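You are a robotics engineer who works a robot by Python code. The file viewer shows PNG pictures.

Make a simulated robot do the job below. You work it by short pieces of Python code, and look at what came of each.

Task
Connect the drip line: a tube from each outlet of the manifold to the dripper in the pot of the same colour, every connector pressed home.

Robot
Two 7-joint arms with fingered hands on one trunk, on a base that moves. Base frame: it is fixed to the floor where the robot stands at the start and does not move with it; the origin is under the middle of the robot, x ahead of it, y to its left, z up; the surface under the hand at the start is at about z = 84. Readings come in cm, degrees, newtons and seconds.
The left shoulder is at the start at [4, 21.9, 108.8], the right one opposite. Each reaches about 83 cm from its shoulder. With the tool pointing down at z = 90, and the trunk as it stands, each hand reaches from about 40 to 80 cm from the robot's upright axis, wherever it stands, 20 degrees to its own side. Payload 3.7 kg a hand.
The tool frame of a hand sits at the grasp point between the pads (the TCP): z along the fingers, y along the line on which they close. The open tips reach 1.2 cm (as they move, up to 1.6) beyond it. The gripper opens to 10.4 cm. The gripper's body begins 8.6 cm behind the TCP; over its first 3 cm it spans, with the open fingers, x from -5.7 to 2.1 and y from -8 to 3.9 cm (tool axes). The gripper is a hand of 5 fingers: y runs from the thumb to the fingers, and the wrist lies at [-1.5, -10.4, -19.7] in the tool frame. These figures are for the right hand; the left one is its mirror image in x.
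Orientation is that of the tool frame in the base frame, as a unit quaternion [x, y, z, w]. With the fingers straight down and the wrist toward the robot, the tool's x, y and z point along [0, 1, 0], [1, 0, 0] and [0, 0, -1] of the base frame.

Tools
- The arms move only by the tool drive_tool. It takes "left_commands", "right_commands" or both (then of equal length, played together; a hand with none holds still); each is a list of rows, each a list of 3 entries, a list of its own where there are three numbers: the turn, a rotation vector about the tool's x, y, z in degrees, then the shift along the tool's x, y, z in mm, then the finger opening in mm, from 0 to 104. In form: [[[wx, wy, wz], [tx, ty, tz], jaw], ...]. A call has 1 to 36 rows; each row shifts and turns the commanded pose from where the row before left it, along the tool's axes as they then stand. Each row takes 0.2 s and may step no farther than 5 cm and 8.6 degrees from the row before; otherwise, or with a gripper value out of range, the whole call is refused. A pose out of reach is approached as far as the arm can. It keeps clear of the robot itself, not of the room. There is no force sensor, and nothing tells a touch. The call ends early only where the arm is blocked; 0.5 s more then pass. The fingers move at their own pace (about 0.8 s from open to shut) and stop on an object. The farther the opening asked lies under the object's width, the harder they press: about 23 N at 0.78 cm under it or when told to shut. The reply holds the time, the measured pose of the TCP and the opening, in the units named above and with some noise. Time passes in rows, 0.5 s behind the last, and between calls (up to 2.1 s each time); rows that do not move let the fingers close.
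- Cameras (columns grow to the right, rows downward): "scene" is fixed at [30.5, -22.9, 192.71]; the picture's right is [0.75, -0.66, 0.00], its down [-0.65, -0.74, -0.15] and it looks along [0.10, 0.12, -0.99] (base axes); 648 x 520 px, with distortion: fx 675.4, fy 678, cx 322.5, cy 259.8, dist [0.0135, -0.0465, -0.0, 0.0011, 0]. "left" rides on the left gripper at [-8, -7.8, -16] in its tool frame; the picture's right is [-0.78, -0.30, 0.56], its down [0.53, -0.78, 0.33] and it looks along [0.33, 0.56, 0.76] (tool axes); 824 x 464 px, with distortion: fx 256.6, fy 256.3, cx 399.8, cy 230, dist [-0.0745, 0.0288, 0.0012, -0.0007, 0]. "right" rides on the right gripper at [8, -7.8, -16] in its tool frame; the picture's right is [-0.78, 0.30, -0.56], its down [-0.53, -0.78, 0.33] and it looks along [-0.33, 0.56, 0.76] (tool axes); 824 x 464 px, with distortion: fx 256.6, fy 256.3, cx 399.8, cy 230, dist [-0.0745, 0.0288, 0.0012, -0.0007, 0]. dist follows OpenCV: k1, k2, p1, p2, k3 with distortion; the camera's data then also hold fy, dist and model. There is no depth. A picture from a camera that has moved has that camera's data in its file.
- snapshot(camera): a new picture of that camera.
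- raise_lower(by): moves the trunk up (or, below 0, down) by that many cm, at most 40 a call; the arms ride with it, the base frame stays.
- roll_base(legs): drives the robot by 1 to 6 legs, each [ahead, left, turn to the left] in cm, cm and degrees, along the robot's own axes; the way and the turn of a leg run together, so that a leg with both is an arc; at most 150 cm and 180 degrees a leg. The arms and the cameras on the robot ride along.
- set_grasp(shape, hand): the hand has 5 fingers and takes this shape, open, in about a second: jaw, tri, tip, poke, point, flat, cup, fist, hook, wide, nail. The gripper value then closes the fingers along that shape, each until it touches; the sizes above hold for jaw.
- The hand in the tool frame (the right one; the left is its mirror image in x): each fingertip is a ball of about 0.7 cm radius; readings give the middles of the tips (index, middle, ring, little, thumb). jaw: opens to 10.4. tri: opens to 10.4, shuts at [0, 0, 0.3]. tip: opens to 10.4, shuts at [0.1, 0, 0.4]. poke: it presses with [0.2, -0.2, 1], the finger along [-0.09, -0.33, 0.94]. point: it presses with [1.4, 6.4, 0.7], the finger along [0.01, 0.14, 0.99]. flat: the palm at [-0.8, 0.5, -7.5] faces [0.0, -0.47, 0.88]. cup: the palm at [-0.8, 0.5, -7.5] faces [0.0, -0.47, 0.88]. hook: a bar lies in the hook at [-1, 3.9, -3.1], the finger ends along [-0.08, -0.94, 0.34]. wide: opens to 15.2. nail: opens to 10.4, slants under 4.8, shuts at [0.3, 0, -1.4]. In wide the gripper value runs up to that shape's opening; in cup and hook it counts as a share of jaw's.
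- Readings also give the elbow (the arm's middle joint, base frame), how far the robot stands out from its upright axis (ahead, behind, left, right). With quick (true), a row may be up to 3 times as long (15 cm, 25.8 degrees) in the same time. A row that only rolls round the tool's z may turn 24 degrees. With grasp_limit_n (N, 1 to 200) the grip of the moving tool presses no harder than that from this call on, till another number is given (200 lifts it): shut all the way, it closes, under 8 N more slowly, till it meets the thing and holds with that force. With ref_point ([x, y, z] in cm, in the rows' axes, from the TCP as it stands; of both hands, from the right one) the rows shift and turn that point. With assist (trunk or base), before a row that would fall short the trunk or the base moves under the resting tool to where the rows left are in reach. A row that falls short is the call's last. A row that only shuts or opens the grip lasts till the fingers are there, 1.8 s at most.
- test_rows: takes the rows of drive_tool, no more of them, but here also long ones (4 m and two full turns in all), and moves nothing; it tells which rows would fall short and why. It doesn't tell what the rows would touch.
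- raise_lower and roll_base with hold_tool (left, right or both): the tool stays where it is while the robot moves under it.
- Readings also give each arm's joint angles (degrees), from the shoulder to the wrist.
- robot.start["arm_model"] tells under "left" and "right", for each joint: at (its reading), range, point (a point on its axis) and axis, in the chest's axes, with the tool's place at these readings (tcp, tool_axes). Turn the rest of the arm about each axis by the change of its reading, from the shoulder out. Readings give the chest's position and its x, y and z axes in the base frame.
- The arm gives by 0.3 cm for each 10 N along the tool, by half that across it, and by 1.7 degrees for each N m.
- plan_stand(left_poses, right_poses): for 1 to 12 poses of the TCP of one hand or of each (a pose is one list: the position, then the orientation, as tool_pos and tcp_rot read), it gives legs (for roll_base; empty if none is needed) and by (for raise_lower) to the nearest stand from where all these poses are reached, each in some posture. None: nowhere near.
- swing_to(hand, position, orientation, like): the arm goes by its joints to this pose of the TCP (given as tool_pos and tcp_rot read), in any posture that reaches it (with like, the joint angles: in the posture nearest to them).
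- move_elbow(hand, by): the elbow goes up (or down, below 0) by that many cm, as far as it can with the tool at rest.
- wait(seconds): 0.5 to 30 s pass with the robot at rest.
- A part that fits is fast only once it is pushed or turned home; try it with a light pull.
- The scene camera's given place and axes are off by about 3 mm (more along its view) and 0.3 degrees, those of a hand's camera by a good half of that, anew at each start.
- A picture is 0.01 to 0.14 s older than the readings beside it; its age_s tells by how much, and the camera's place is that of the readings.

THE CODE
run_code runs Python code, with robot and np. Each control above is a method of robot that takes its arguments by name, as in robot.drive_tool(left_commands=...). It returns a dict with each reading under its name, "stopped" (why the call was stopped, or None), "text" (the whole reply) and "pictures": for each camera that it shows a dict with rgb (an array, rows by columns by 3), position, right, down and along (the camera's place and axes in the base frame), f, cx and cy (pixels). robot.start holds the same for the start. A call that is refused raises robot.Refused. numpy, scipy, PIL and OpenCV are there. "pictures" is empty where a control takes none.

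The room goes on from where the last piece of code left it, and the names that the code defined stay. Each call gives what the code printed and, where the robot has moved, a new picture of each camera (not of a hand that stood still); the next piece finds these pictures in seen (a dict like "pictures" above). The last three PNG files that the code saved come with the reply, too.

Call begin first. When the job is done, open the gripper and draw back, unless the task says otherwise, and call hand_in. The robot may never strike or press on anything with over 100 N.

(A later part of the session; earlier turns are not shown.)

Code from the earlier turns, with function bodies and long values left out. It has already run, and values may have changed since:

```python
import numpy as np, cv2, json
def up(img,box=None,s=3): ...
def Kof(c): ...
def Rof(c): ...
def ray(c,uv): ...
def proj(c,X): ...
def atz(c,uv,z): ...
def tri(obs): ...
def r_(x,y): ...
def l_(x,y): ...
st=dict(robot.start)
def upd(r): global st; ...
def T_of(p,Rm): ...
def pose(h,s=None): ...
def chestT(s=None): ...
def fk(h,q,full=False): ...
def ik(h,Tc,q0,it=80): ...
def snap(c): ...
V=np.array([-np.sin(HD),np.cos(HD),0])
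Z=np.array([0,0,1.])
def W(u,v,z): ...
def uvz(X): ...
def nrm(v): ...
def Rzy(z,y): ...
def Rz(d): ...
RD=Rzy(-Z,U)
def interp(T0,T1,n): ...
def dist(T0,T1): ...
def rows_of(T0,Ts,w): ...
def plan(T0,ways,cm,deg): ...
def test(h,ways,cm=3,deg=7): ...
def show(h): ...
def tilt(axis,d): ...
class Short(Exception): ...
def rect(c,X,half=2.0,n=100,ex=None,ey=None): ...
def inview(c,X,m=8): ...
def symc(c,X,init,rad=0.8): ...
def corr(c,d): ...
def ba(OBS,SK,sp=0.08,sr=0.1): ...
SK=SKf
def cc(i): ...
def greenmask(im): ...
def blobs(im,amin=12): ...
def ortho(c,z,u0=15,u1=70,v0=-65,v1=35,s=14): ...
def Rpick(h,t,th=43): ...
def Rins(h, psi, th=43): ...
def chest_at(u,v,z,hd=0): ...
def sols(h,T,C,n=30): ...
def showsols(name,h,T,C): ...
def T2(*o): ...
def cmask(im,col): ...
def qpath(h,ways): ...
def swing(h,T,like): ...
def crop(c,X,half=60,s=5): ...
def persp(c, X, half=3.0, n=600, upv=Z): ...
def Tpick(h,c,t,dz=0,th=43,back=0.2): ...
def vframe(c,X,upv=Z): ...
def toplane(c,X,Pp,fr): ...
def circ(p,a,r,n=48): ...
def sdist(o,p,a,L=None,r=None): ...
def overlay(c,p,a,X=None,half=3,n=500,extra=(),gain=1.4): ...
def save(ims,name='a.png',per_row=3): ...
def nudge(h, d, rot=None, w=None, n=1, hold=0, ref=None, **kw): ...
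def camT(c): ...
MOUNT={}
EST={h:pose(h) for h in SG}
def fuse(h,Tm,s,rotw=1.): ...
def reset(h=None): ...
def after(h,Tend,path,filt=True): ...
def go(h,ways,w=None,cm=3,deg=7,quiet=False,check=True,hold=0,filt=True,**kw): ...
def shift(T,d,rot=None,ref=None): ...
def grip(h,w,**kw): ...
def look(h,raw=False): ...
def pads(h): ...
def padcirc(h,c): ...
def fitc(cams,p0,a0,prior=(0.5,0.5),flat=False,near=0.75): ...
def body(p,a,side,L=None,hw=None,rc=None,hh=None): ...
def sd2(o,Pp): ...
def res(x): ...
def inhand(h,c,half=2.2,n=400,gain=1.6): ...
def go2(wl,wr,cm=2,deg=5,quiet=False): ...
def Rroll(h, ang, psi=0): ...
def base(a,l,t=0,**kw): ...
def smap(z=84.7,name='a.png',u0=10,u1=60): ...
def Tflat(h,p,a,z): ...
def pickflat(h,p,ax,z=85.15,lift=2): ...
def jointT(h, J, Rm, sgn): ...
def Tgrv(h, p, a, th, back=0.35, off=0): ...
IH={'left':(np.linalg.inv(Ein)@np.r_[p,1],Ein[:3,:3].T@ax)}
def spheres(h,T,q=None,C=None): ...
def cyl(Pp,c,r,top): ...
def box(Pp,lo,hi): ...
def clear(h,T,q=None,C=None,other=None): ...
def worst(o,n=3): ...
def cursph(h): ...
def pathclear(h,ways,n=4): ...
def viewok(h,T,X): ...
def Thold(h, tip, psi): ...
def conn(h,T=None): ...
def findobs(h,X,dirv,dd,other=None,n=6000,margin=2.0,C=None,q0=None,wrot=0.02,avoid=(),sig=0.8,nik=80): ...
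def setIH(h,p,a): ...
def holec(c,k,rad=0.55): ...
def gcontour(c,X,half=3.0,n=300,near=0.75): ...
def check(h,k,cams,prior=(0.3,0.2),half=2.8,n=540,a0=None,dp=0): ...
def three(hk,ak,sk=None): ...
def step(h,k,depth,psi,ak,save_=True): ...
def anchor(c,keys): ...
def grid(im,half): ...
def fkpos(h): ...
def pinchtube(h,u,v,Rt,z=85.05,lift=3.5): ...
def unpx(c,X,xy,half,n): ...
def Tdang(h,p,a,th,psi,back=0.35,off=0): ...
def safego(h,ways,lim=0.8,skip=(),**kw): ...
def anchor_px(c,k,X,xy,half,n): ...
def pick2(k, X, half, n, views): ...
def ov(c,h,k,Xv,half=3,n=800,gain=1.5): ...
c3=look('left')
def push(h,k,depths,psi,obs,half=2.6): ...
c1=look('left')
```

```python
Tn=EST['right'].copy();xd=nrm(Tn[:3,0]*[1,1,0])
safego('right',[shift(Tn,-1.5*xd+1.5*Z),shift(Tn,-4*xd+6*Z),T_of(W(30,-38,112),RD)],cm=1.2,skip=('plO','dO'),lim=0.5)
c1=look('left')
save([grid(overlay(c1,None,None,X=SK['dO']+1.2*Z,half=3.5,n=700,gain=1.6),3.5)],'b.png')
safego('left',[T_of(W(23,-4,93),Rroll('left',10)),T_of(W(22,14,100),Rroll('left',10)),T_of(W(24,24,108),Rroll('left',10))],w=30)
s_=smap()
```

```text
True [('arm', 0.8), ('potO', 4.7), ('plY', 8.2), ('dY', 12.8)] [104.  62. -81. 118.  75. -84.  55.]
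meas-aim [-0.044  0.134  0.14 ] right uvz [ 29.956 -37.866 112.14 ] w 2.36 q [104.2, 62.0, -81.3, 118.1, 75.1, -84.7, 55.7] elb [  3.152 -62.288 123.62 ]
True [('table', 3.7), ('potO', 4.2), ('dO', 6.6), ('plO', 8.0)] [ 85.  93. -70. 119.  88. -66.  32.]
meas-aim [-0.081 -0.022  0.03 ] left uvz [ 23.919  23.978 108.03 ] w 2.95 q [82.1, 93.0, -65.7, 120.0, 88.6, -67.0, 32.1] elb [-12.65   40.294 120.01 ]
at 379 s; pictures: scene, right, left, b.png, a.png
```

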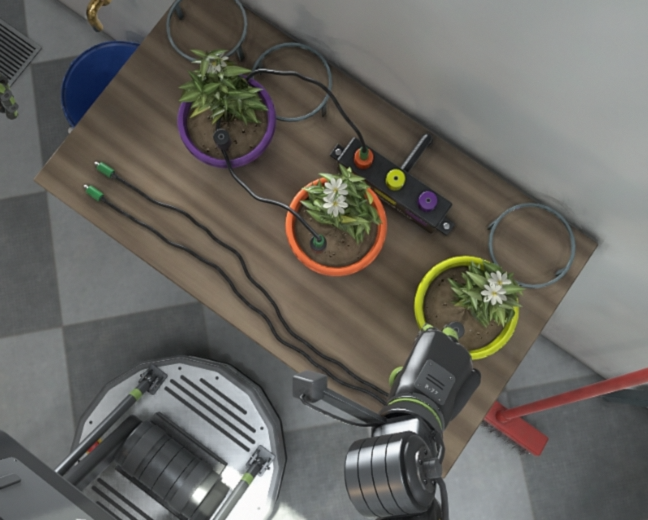

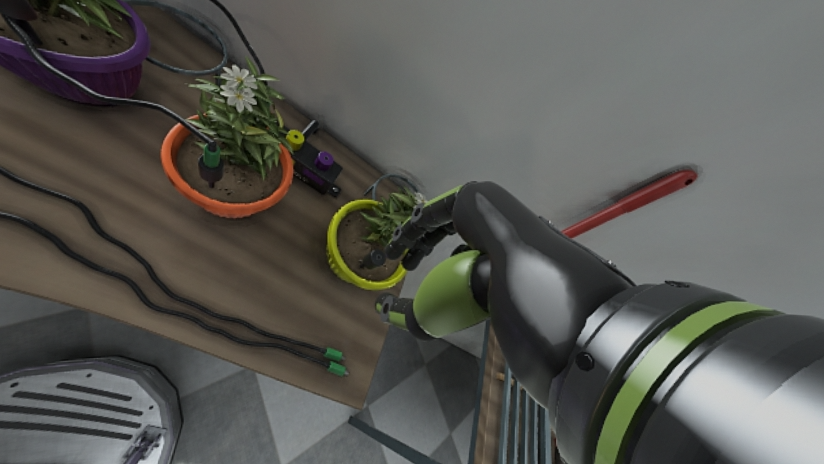

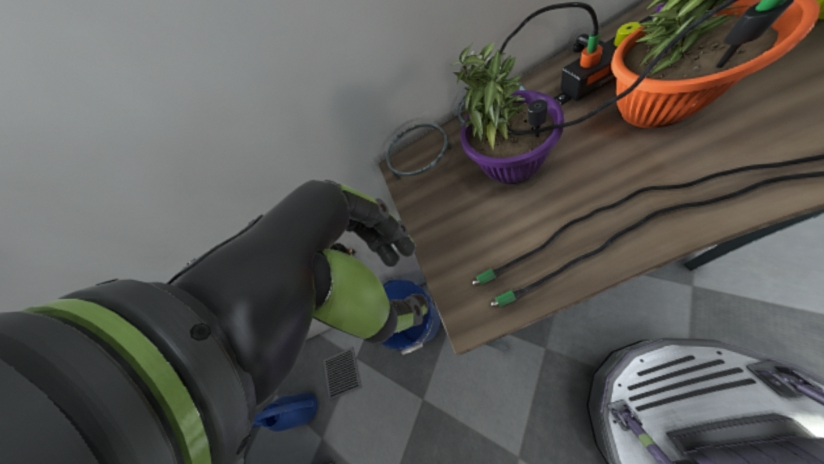

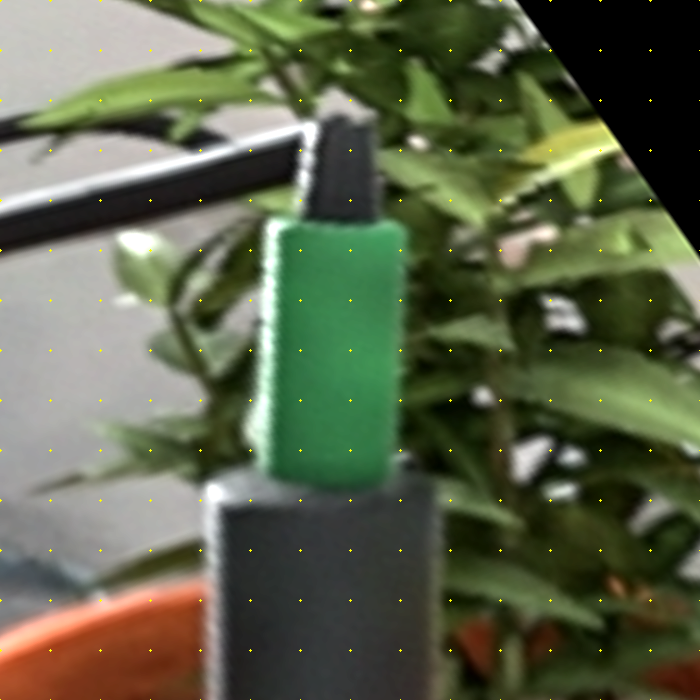

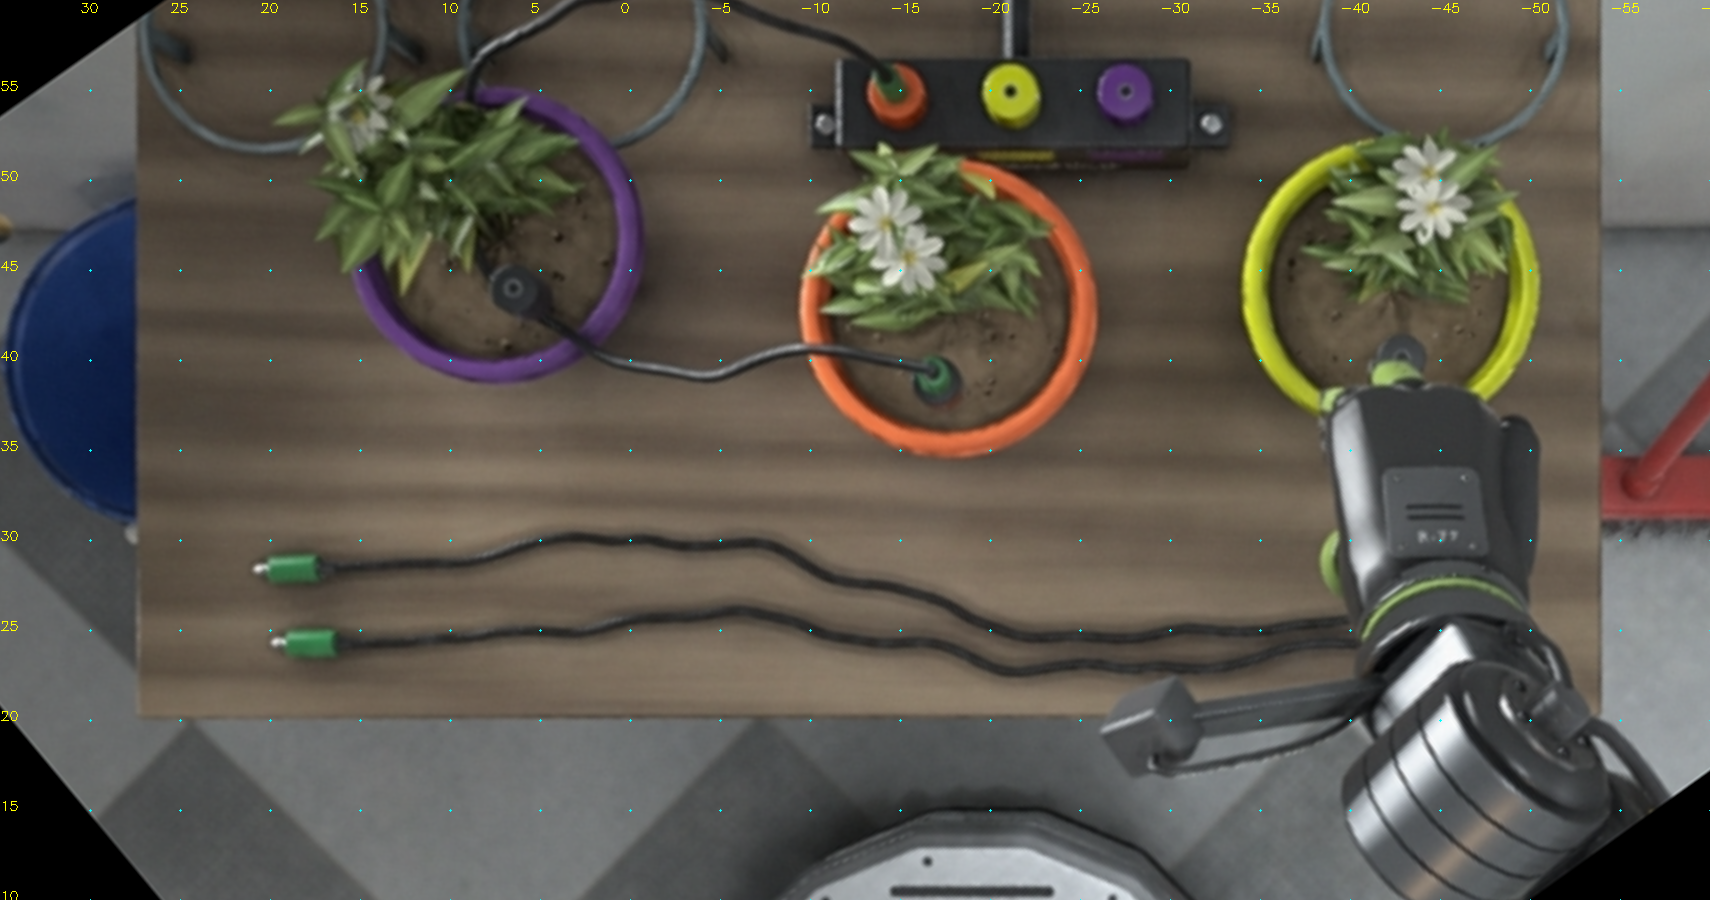

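```python
SK0={k:v.copy() for k,v in SK.items()}
p,ax,q=fitc([s_],W(28.4,18.7,84.85),V,prior=(0.15,0.2),flat=True,near=0.3);print(uvz(p),uvz(ax),q)
safego('left',[T_of(W(28,19,98),RD),Tflat('left',p,ax,91)],w=26)
k=look('left');p,ax,q=fitc([s_,k],p,ax,prior=(0.15,0.2),flat=True,near=0.3);print(uvz(p),uvz(ax),q)
save([overlay(k,p,ax),overlay(s_,p,ax)],'b.png')
if q[1]<0.05: pickflat('left',p,ax,z=85.1)
```

```text
[28.434 18.84  84.853] [-0.034  0.999  0.   ] [0.042]
True [('table', 5.5), ('potP', 10.9), ('plP', 12.5), ('dP', 16.2)] [ 66.  76. -80. 120.  47. -58.  58.]
meas-aim [0.093 0.031 0.06 ] left uvz [28.527 18.871 91.06 ] w 2.66 q [65.1, 75.9, -79.5, 120.2, 47.1, -58.1, 57.9] elb [ -4.201  38.6   115.77 ]
[28.459 18.575 84.82 ] [-0.033  0.999  0.001] [0.048, 0.027]
meas-aim [ 0.142 -0.081 -0.13 ] left uvz [28.6   18.493 84.97 ] w 2.68 q [57.7, 72.8, -80.8, 116.6, 37.7, -53.1, 62.8] elb [ -3.361  38.5   113.45 ]
left width 0.81 tips [-0.97, 1.0, 0.34] [-0.02, -1.57, 0.29]
meas-aim [-0.013 -0.085  0.02 ] left uvz [28.445 18.49  87.12 ] w 0.82 q [59.3, 74.0, -79.5, 118.4, 40.5, -55.2, 61.2] elb [ -3.444  38.582 113.79 ]
[[-0.71, 1.03, 0.34], [0.9, 0.95, 0.4], [2.58, -0.45, -6.53], [3.72, -0.57, -7.12], [-0.06, -1.34, 0.35]]
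at 387 s; pictures: scene, left, b.png, a.png
```

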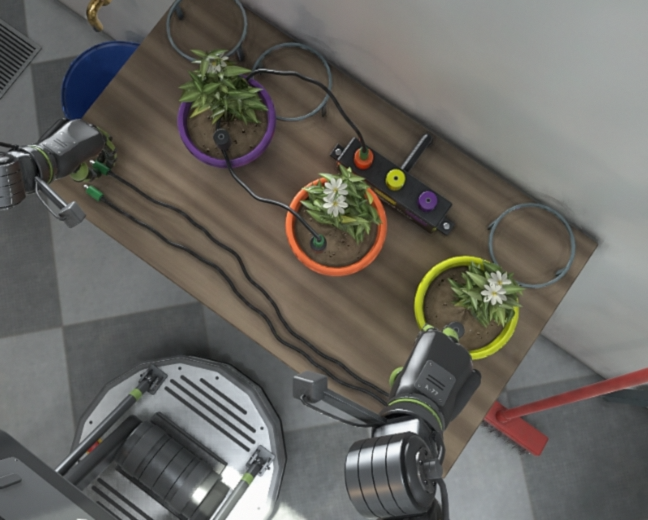

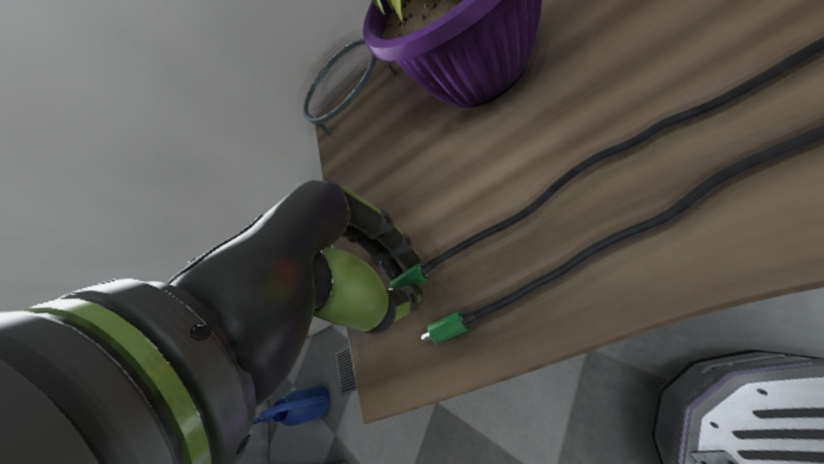

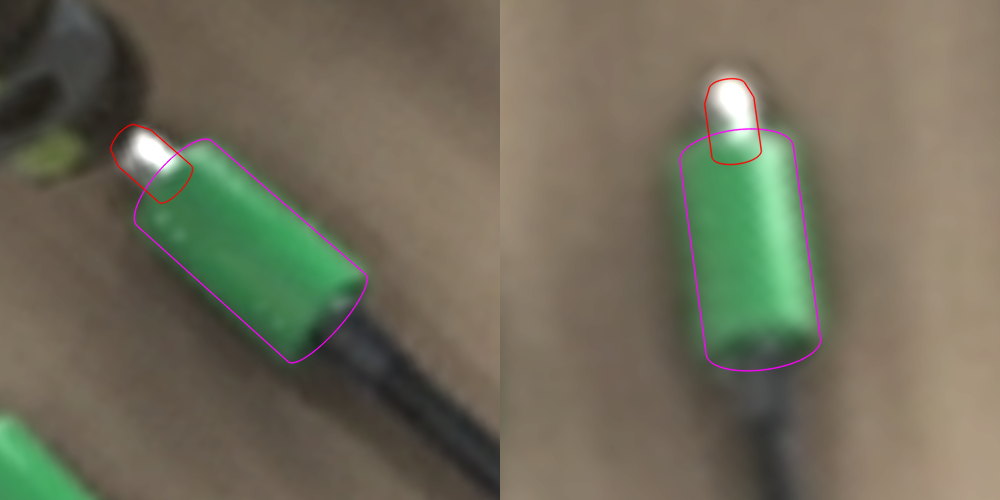

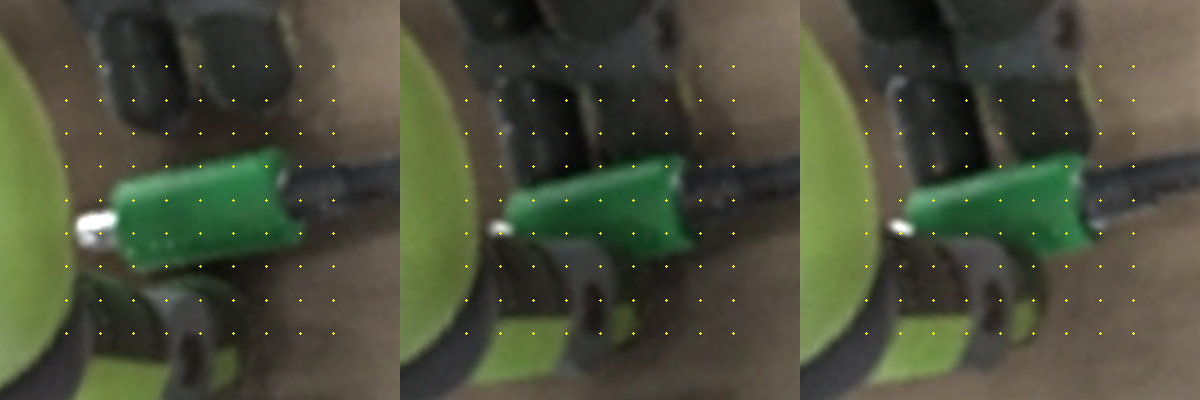

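```python
def overhang_left():
    go('left',T_of(W(33,32.6,87.3),RD),cm=1.2)
    J=W(33,30.6,84.5)
    go('left',[jointT('left',J+0.8*Z,RD,-1),jointT('left',J,Rroll('left',12),-1)],cm=0.8,deg=5)
    grip('left',30,grasp_limit_n=200);upd(robot.wait(seconds=1.5))
    k1=look('left')
    go('left',[shift(EST['left'],W(0,1,5)),T_of(W(33,36,89),Rroll('left',0))],cm=1.5)
    k2=look('left');s_=look('scene')
    p,ax,q=fitc([k1,k2,s_],W(33,32.7,83.7),nrm(V-0.18*Z),prior=(1,0.5));print(uvz(p),uvz(ax),q)
    save([overlay(k,p,ax,half=5) for k in (k1,k2,s_)]);return p,ax,k1,k2
p,ax,k1,k2=overhang_left()
```

```text
meas-aim [-0.085 -0.098 -0.21 ] left uvz [32.915 32.502 87.09 ] w 0.83 q [60.5, 78.3, -77.4, 93.0, 68.5, -38.7, 24.0] elb [ -5.457  39.151 115.27 ]
meas-aim [-0.149  0.037 -0.094] left uvz [32.851 32.959 84.27 ] w 0.83 q [62.0, 77.2, -83.9, 82.4, 99.0, -30.6, 0.8] elb [ -5.167  39.287 114.47 ]
left width 2.82 tips [-0.89, 2.1, 0.41] [-0.01, -2.26, 0.34]
meas-aim [-0.064 -0.139 -0.05 ] left uvz [32.936 35.861 88.95 ] w 2.82 q [67.4, 80.2, -81.4, 88.6, 78.6, -39.9, 12.8] elb [ -6.208  39.405 115.94 ]
[33.182 32.866 83.371] [ 0.075  0.984 -0.162] [0.024, 0.027, 0.023]
at 397 s; pictures: scene, left, a.png
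```

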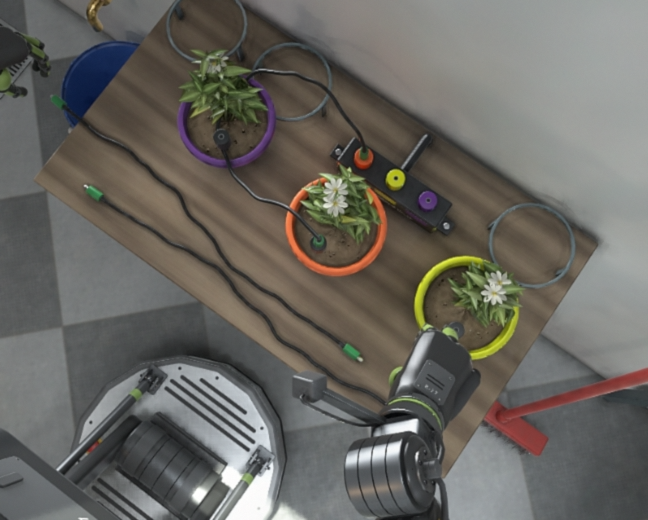

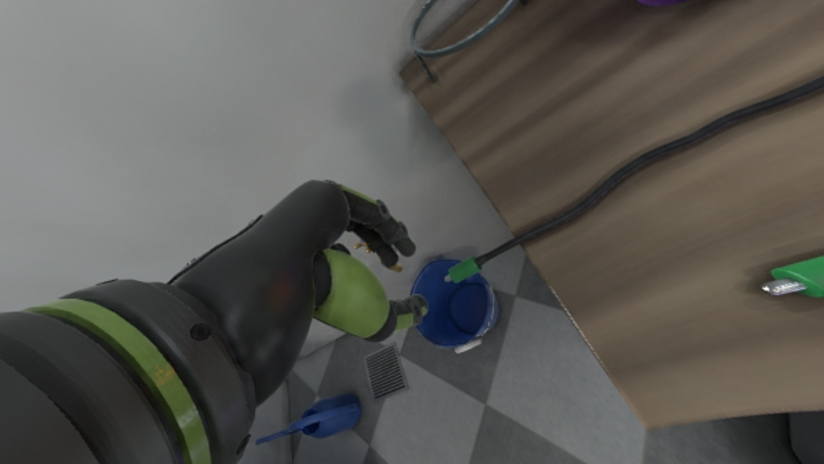

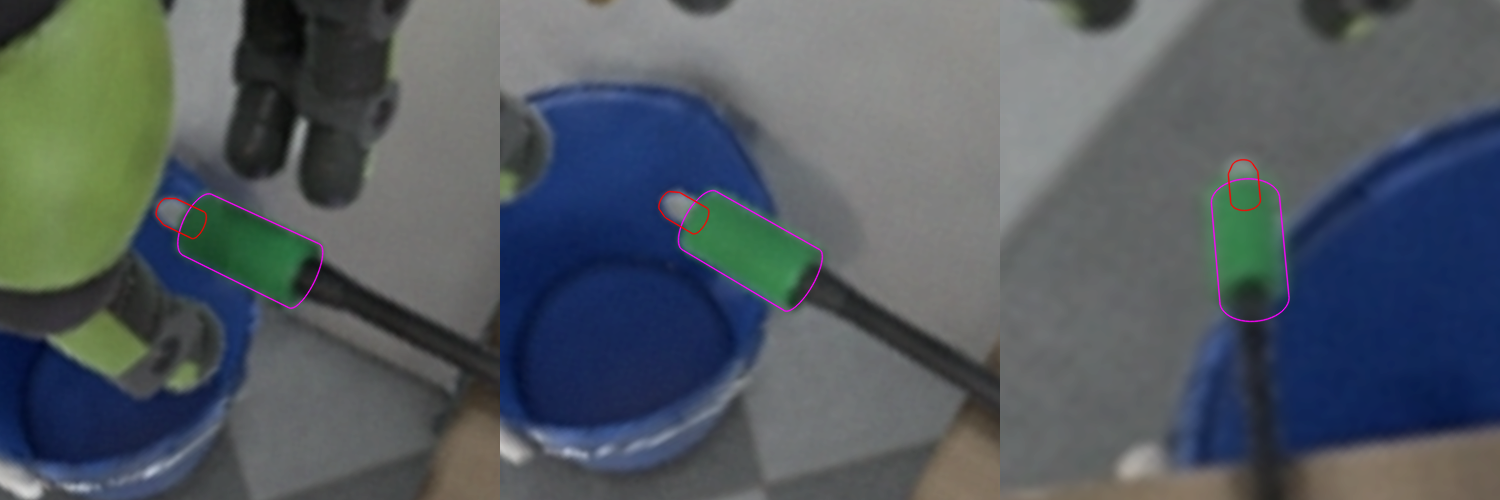

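```python
def groove_left(p,ax,k1,k2):
    print('cam',uvz((Tgrv('left',p,ax,35)@MOUNT['left'])[:3,3]))
    go('left',[T_of(W(33,34,90),Rroll('left',-20)),Tgrv('left',p,ax,35,off=3.5)],w=30)
    k3=look('left');p,ax,q=fitc([k1,k2,k3],p,ax,prior=(0.5,0.3));print(uvz(p),uvz(ax),q)
    go('left',Tgrv('left',p,ax,35,off=1.0),cm=1)
    k4=look('left');p,ax,q=fitc([k1,k3,k4],p,ax,prior=(0.3,0.2));print(uvz(p),uvz(ax),q)
    go('left',Tgrv('left',p,ax,35),cm=0.5)
    k5=look('left');p5,a5,q=fitc([k5],p,ax,prior=(0.1,0.05));print('last view',uvz(p5-p),q)
    save([overlay(k3,p,ax,n=400),overlay(k4,p,ax,n=400),inhand('left',k5)]);return p,ax
p,ax=groove_left(p,ax,k1,k2)
```

```text
cam [23.963 15.862 89.143]
meas-aim [ 0.019 -0.005  0.014] left uvz [33.1   32.838 87.14 ] w 2.82 q [62.2, 67.1, -88.2, 105.5, 12.5, -71.9, 42.7] elb [ -0.211  37.234 112.4  ]
[33.111 32.833 83.571] [ 0.098  0.971 -0.218] [0.028, 0.034, 0.014]
meas-aim [0.012 0.061 0.068] left uvz [32.988 32.546 84.95 ] w 2.82 q [60.2, 67.4, -88.2, 103.7, 13.2, -66.3, 43.8] elb [ -0.64   36.946 112.2  ]
[33.125 32.866 83.533] [ 0.092  0.972 -0.218] [0.02, 0.028, 0.025]
meas-aim [0.023 0.1   0.112] left uvz [32.994 32.4   83.98 ] w 2.82 q [59.1, 66.4, -88.4, 102.8, 12.0, -66.0, 45.0] elb [ -0.389  37.05  111.81 ]
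last view [0.006 0.029 0.016] [0.019]
at 402 s; pictures: scene, left, a.png
```

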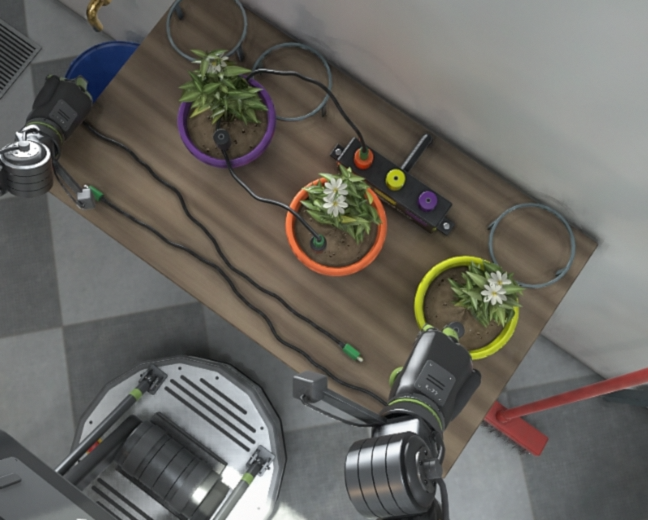

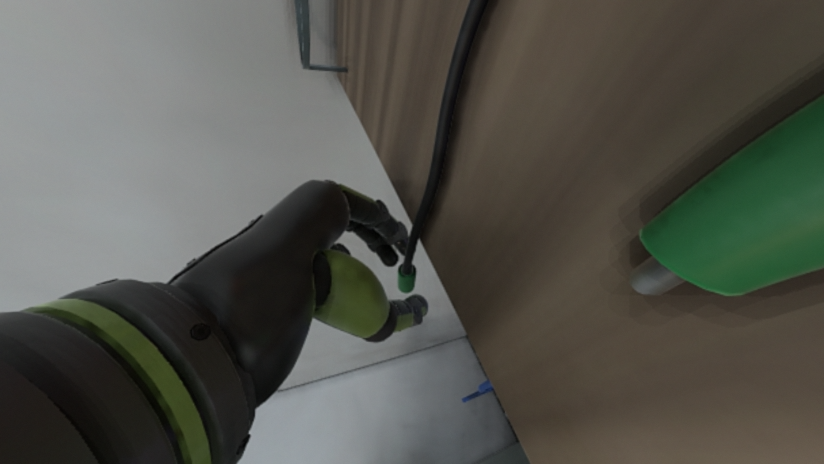

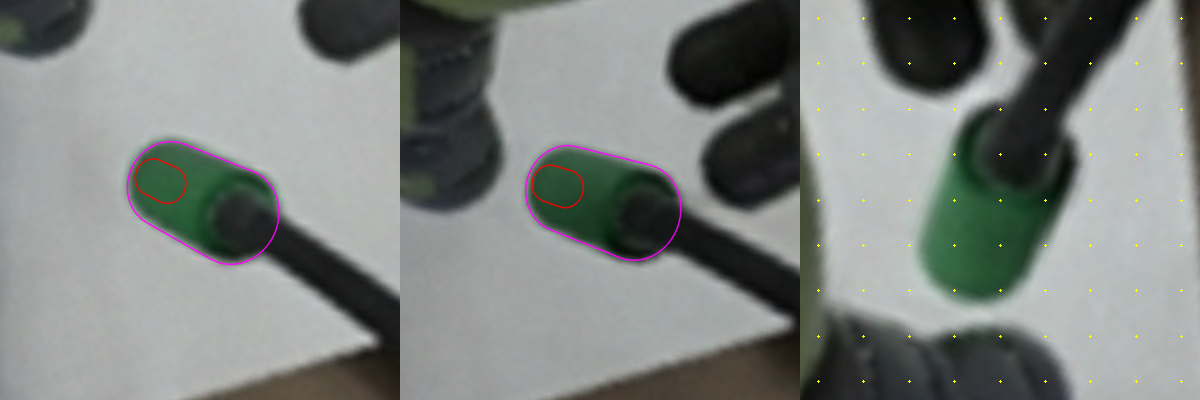

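```python
grip('left',18);grip('left',0,grasp_limit_n=10);upd(robot.wait(seconds=1));setIH('left',p,ax)
ims=[inhand('left',look('left'))];print(st['left_fingertips'])
go('right',T_of(W(22,-52,118),Rroll('right',15)))
for T in ([shift(EST['left'],W(0,-1,5)),T_of(W(31,25,95),Rroll('left',-20))],[T_of(W(30,16,101),Rroll('left',10))],[T_of(W(29,2,105),Rroll('left',25,-10))]):
    safego('left',T,cm=1.5,deg=5,skip=('table',));ims.append(inhand('left',look('left')))
save(ims,'b.png',per_row=4);print(st['left_fingertips'])
```

```text
left width 1.83 tips [-0.86, 1.48, 0.28] [-0.05, -1.68, 0.29]
left width 0.89 tips [-0.97, 1.2, 0.43] [0.03, -1.13, 0.21]
IH (array([0.156, 0.09 , 0.649]), array([ 0.573, -0.002,  0.819])) theta 34.97658957696776
[[-0.97, 1.2, 0.43], [0.89, 1.06, 0.41], [2.51, -0.3, -6.57], [3.65, -0.65, -6.98], [0.03, -1.13, 0.21]]
meas-aim [ 0.039 -0.134 -0.04 ] right uvz [ 22.039 -52.134 117.96 ] w 2.36 q [105.3, 89.9, -69.4, 110.3, 100.5, -84.0, 28.7] elb [-11.392 -66.99  120.33 ]
True [('potP', 13.4), ('plP', 13.5), ('rings', 15.3), ('dP', 17.9)] [ 71.  73. -77. 116.  43. -73.  44.]
meas-aim [-0.081 -0.071  0.07 ] left uvz [30.919 24.929 95.07 ] w 0.96 q [68.8, 72.8, -75.1, 116.7, 42.7, -73.8, 43.1] elb [ -2.507  38.375 115.55 ]
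True [('plP', 10.0), ('potP', 10.9), ('dP', 14.4), ('rings', 18.0)] [ 72.  75. -67. 118.  69. -64.  49.]
meas-aim [ 0.039 -0.149  0.11 ] left uvz [ 30.039  15.851 101.11 ] w 0.96 q [70.7, 75.5, -65.7, 118.9, 68.6, -64.3, 49.0] elb [ -3.55  38.7  116.62]
True [('plP', 7.3), ('potP', 9.9), ('dP', 10.4), ('plO', 17.0)] [ 74.  60. -64. 129.  59. -74.  86.]
meas-aim [-0.066  0.095 -0.08 ] left uvz [ 28.934   2.095 104.92 ] w 0.93 q [78.5, 61.1, -68.4, 128.8, 60.7, -72.6, 86.9] elb [  3.86   35.559 115.97 ]
[[-0.91, 1.08, 0.39], [0.92, 0.9, 0.25], [2.51, -0.3, -6.57], [3.65, -0.65, -6.98], [0.07, -1.21, 0.25]]
at 415 s; pictures: scene, right, left, b.png
```

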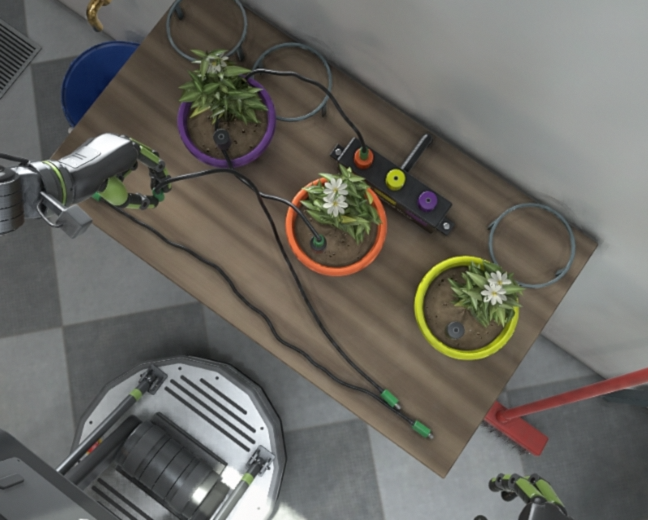

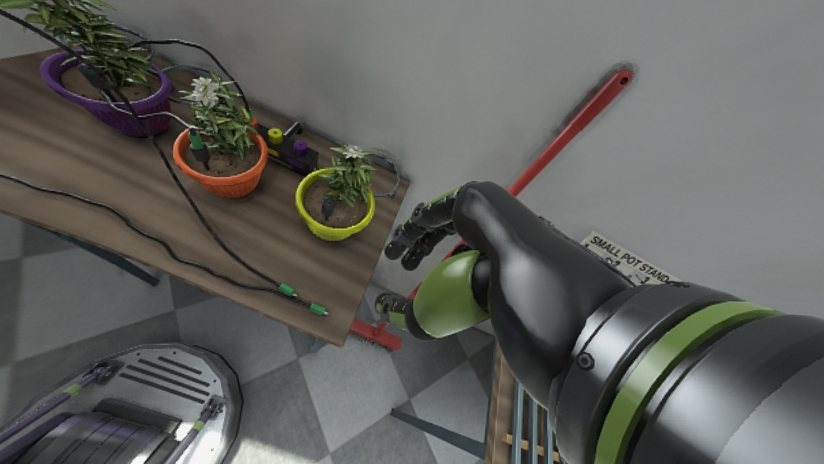

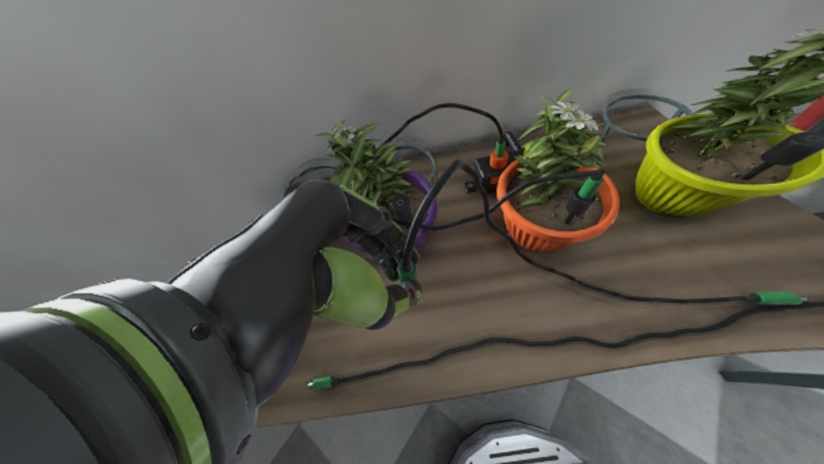

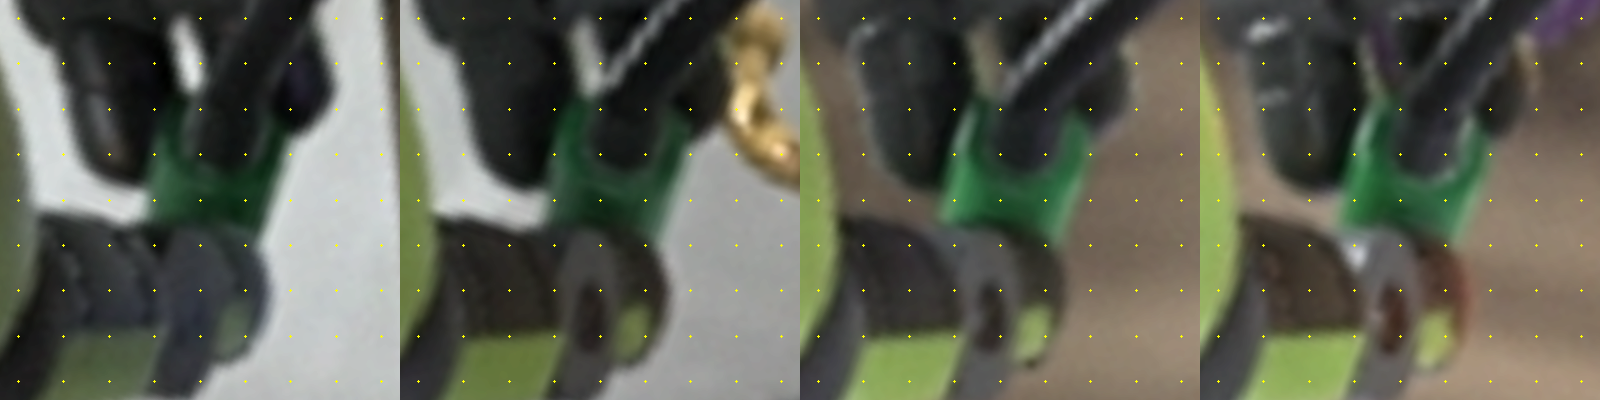

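```python
safego('left',[T_of(W(29,-6,118),Rroll('left',28,-10)),T_of(W(30,-14,128),Rroll('left',30,-10))],cm=1.5,deg=5)
save([inhand('left',look('left'))],'b.png');print(st['left_fingertips'])
kR=look('right');save([kR['rgb']])
```

```text
True [('plP', 8.2), ('dP', 11.6), ('potP', 12.4), ('plO', 15.2)] [108.  24. -62. 100.  76. -94.  95.]
meas-aim [-0.163 -0.204 -0.05 ] left uvz [ 29.837 -14.204 127.95 ] w 0.79 q [107.7, 24.2, -61.2, 101.3, 74.9, -94.9, 95.4] elb [ 15.104  20.329 128.56 ]
[[-0.84, 1.17, 0.38], [0.92, 0.9, 0.25], [2.51, -0.3, -6.57], [3.65, -0.65, -6.98], [0.01, -1.08, 0.33]]
at 421 s; pictures: scene, left, b.png, a.png
```

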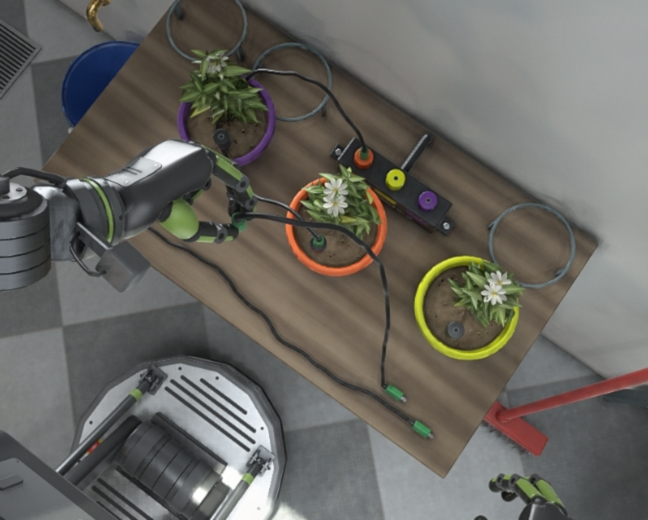

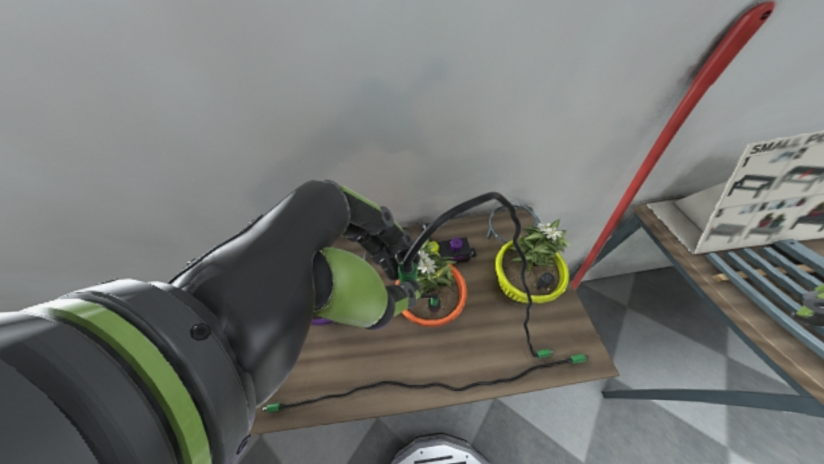

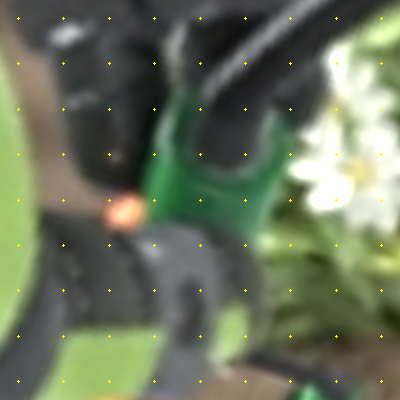

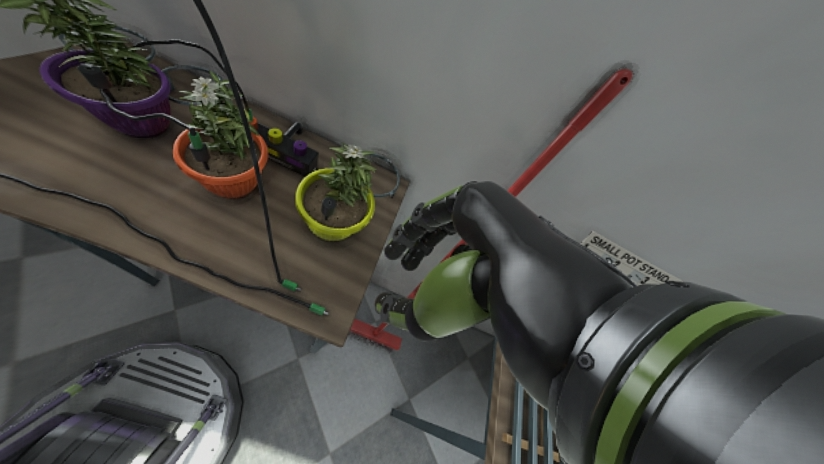

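```python
cs=look('scene');cl=look('left');cr=look('right')
from PIL import Image
Image.fromarray(cv2.resize(cs['rgb'],None,fx=2,fy=2,interpolation=cv2.INTER_CUBIC)).save('a.png');Image.fromarray(cl['rgb']).save('b.png');Image.fromarray(cr['rgb']).save('c.png')
print(st['left_fingertips'],st['left_width'],IH)
```

```text
[[-0.84, 1.17, 0.38], [0.92, 0.9, 0.25], [2.51, -0.3, -6.57], [3.65, -0.65, -6.98], [0.01, -1.08, 0.33]] 0.79 {'left': (array([0.156, 0.09 , 0.649]), array([ 0.573, -0.002,  0.819])), 'right': (array([-0.184,  0.427,  0.518]), array([-0.086, -0.121,  0.989]))}
at 425 s; pictures: a.png, b.png, c.png
```

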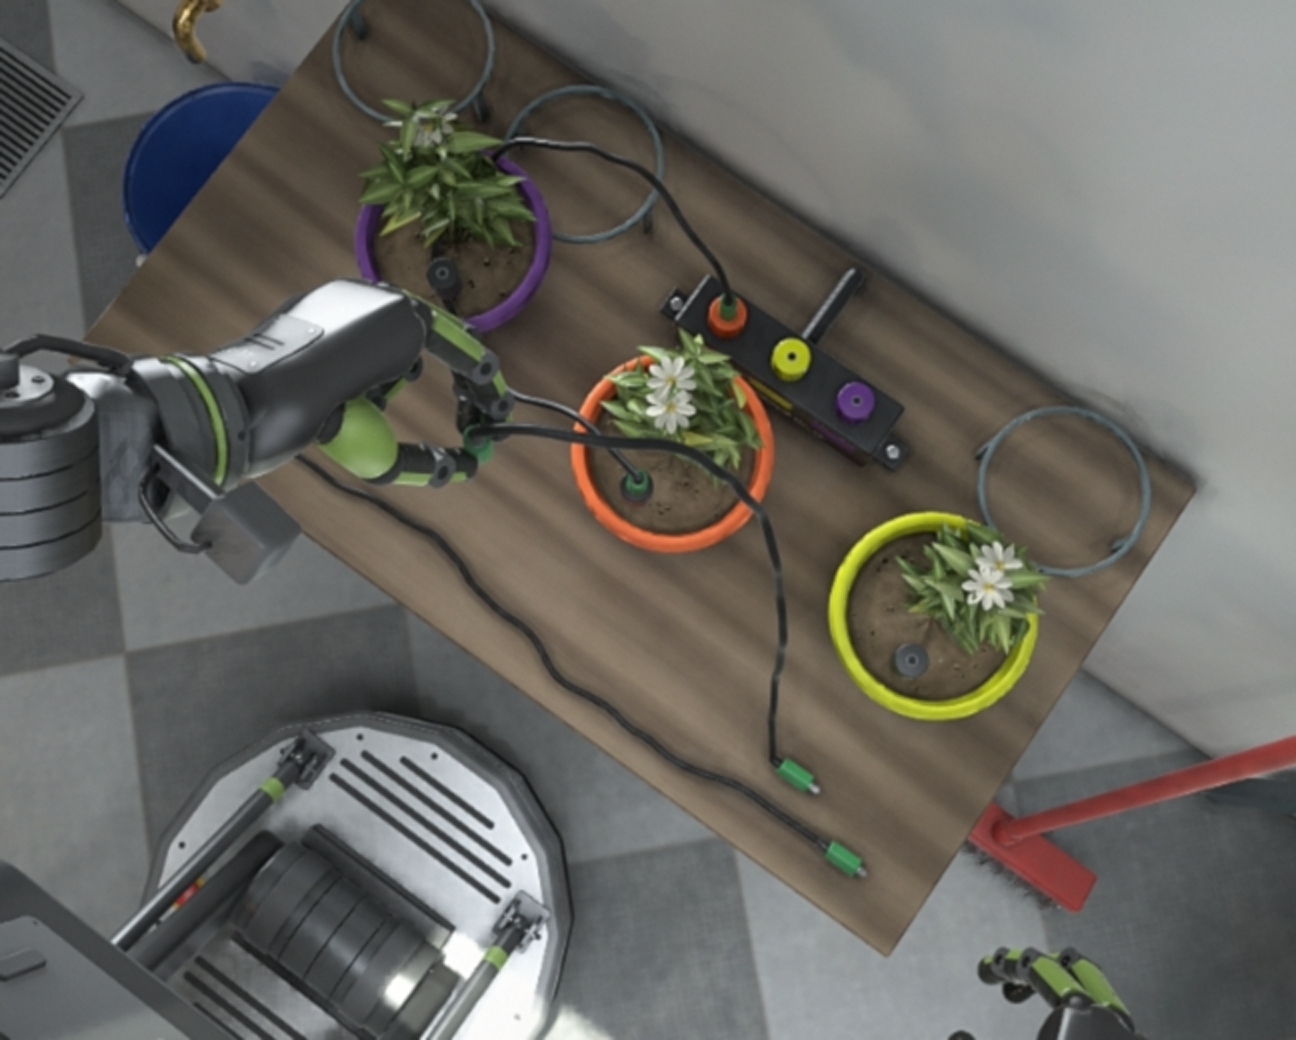

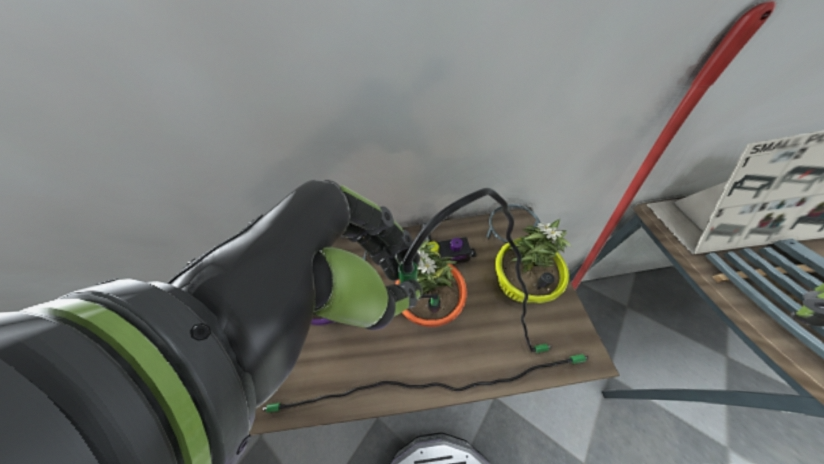

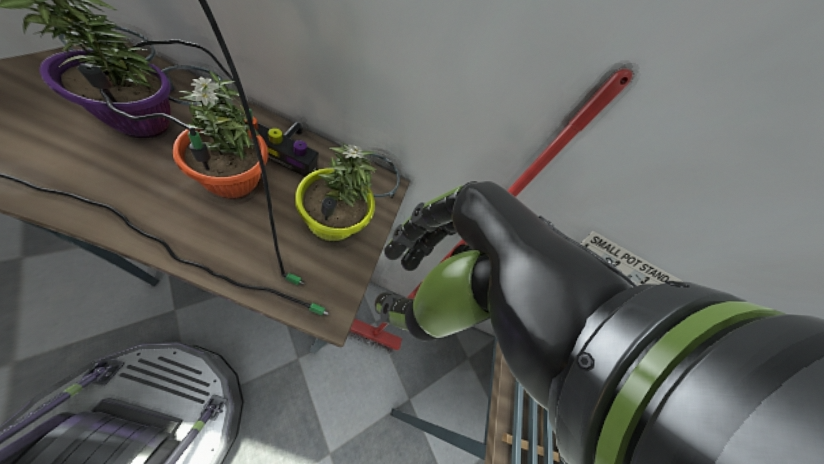

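```python
print(uvz(EST['left'][:3,3]),uvz(EST['right'][:3,3]),uvz(st['right_elbow']) if 'right_elbow' in st else list(st.keys()))
safego('right',T_of(W(15,-52,112),Rroll('right',15,0)),skip=())
safego('left',T_of(W(31,-18,137),Rroll('left',28,-10)),cm=1.5)
cs=look('scene');cl=look('left');cr=look('right')
Image.fromarray(cv2.resize(cs['rgb'],None,fx=2,fy=2,interpolation=cv2.INTER_CUBIC)).save('a.png');Image.fromarray(cl['rgb']).save('b.png');Image.fromarray(cr['rgb']).save('c.png')
print(st['left_fingertips'],st['left_width'])
```

```text
[ 30.004 -14.159 128.001] [ 21.936 -52.082 118.009] [-11.088 -66.97  120.25 ]
True [('plY', 21.0), ('dY', 24.5), ('potY', 25.3), ('table', 26.5)] [103. 108. -74. 126. 103. -76.  26.]
meas-aim [ 0.075 -0.003 -0.05 ] right uvz [ 15.075 -52.003 111.95 ] w 2.36 q [109.2, 107.1, -78.7, 126.2, 101.9, -77.7, 26.5] elb [-20.107 -66.188 117.25 ]
True [('plO', 24.2), ('plP', 28.6), ('wall', 30.4), ('dO', 30.4)] [119.  11. -61.  77.  78. -98.  86.]
meas-aim [-0.19   0.124  0.11 ] left uvz [ 30.81  -17.876 137.11 ] w 0.77 q [120.5, 12.0, -62.0, 76.9, 79.0, -97.9, 86.0] elb [ 13.765  13.265 135.76 ]
[[-0.84, 1.25, 0.38], [0.88, 0.91, 0.36], [2.51, -0.3, -6.57], [3.65, -0.65, -6.98], [-0.17, -1.13, 0.41]] 0.77
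at 431 s; pictures: scene, right, left, a.png, b.png, c.png
```

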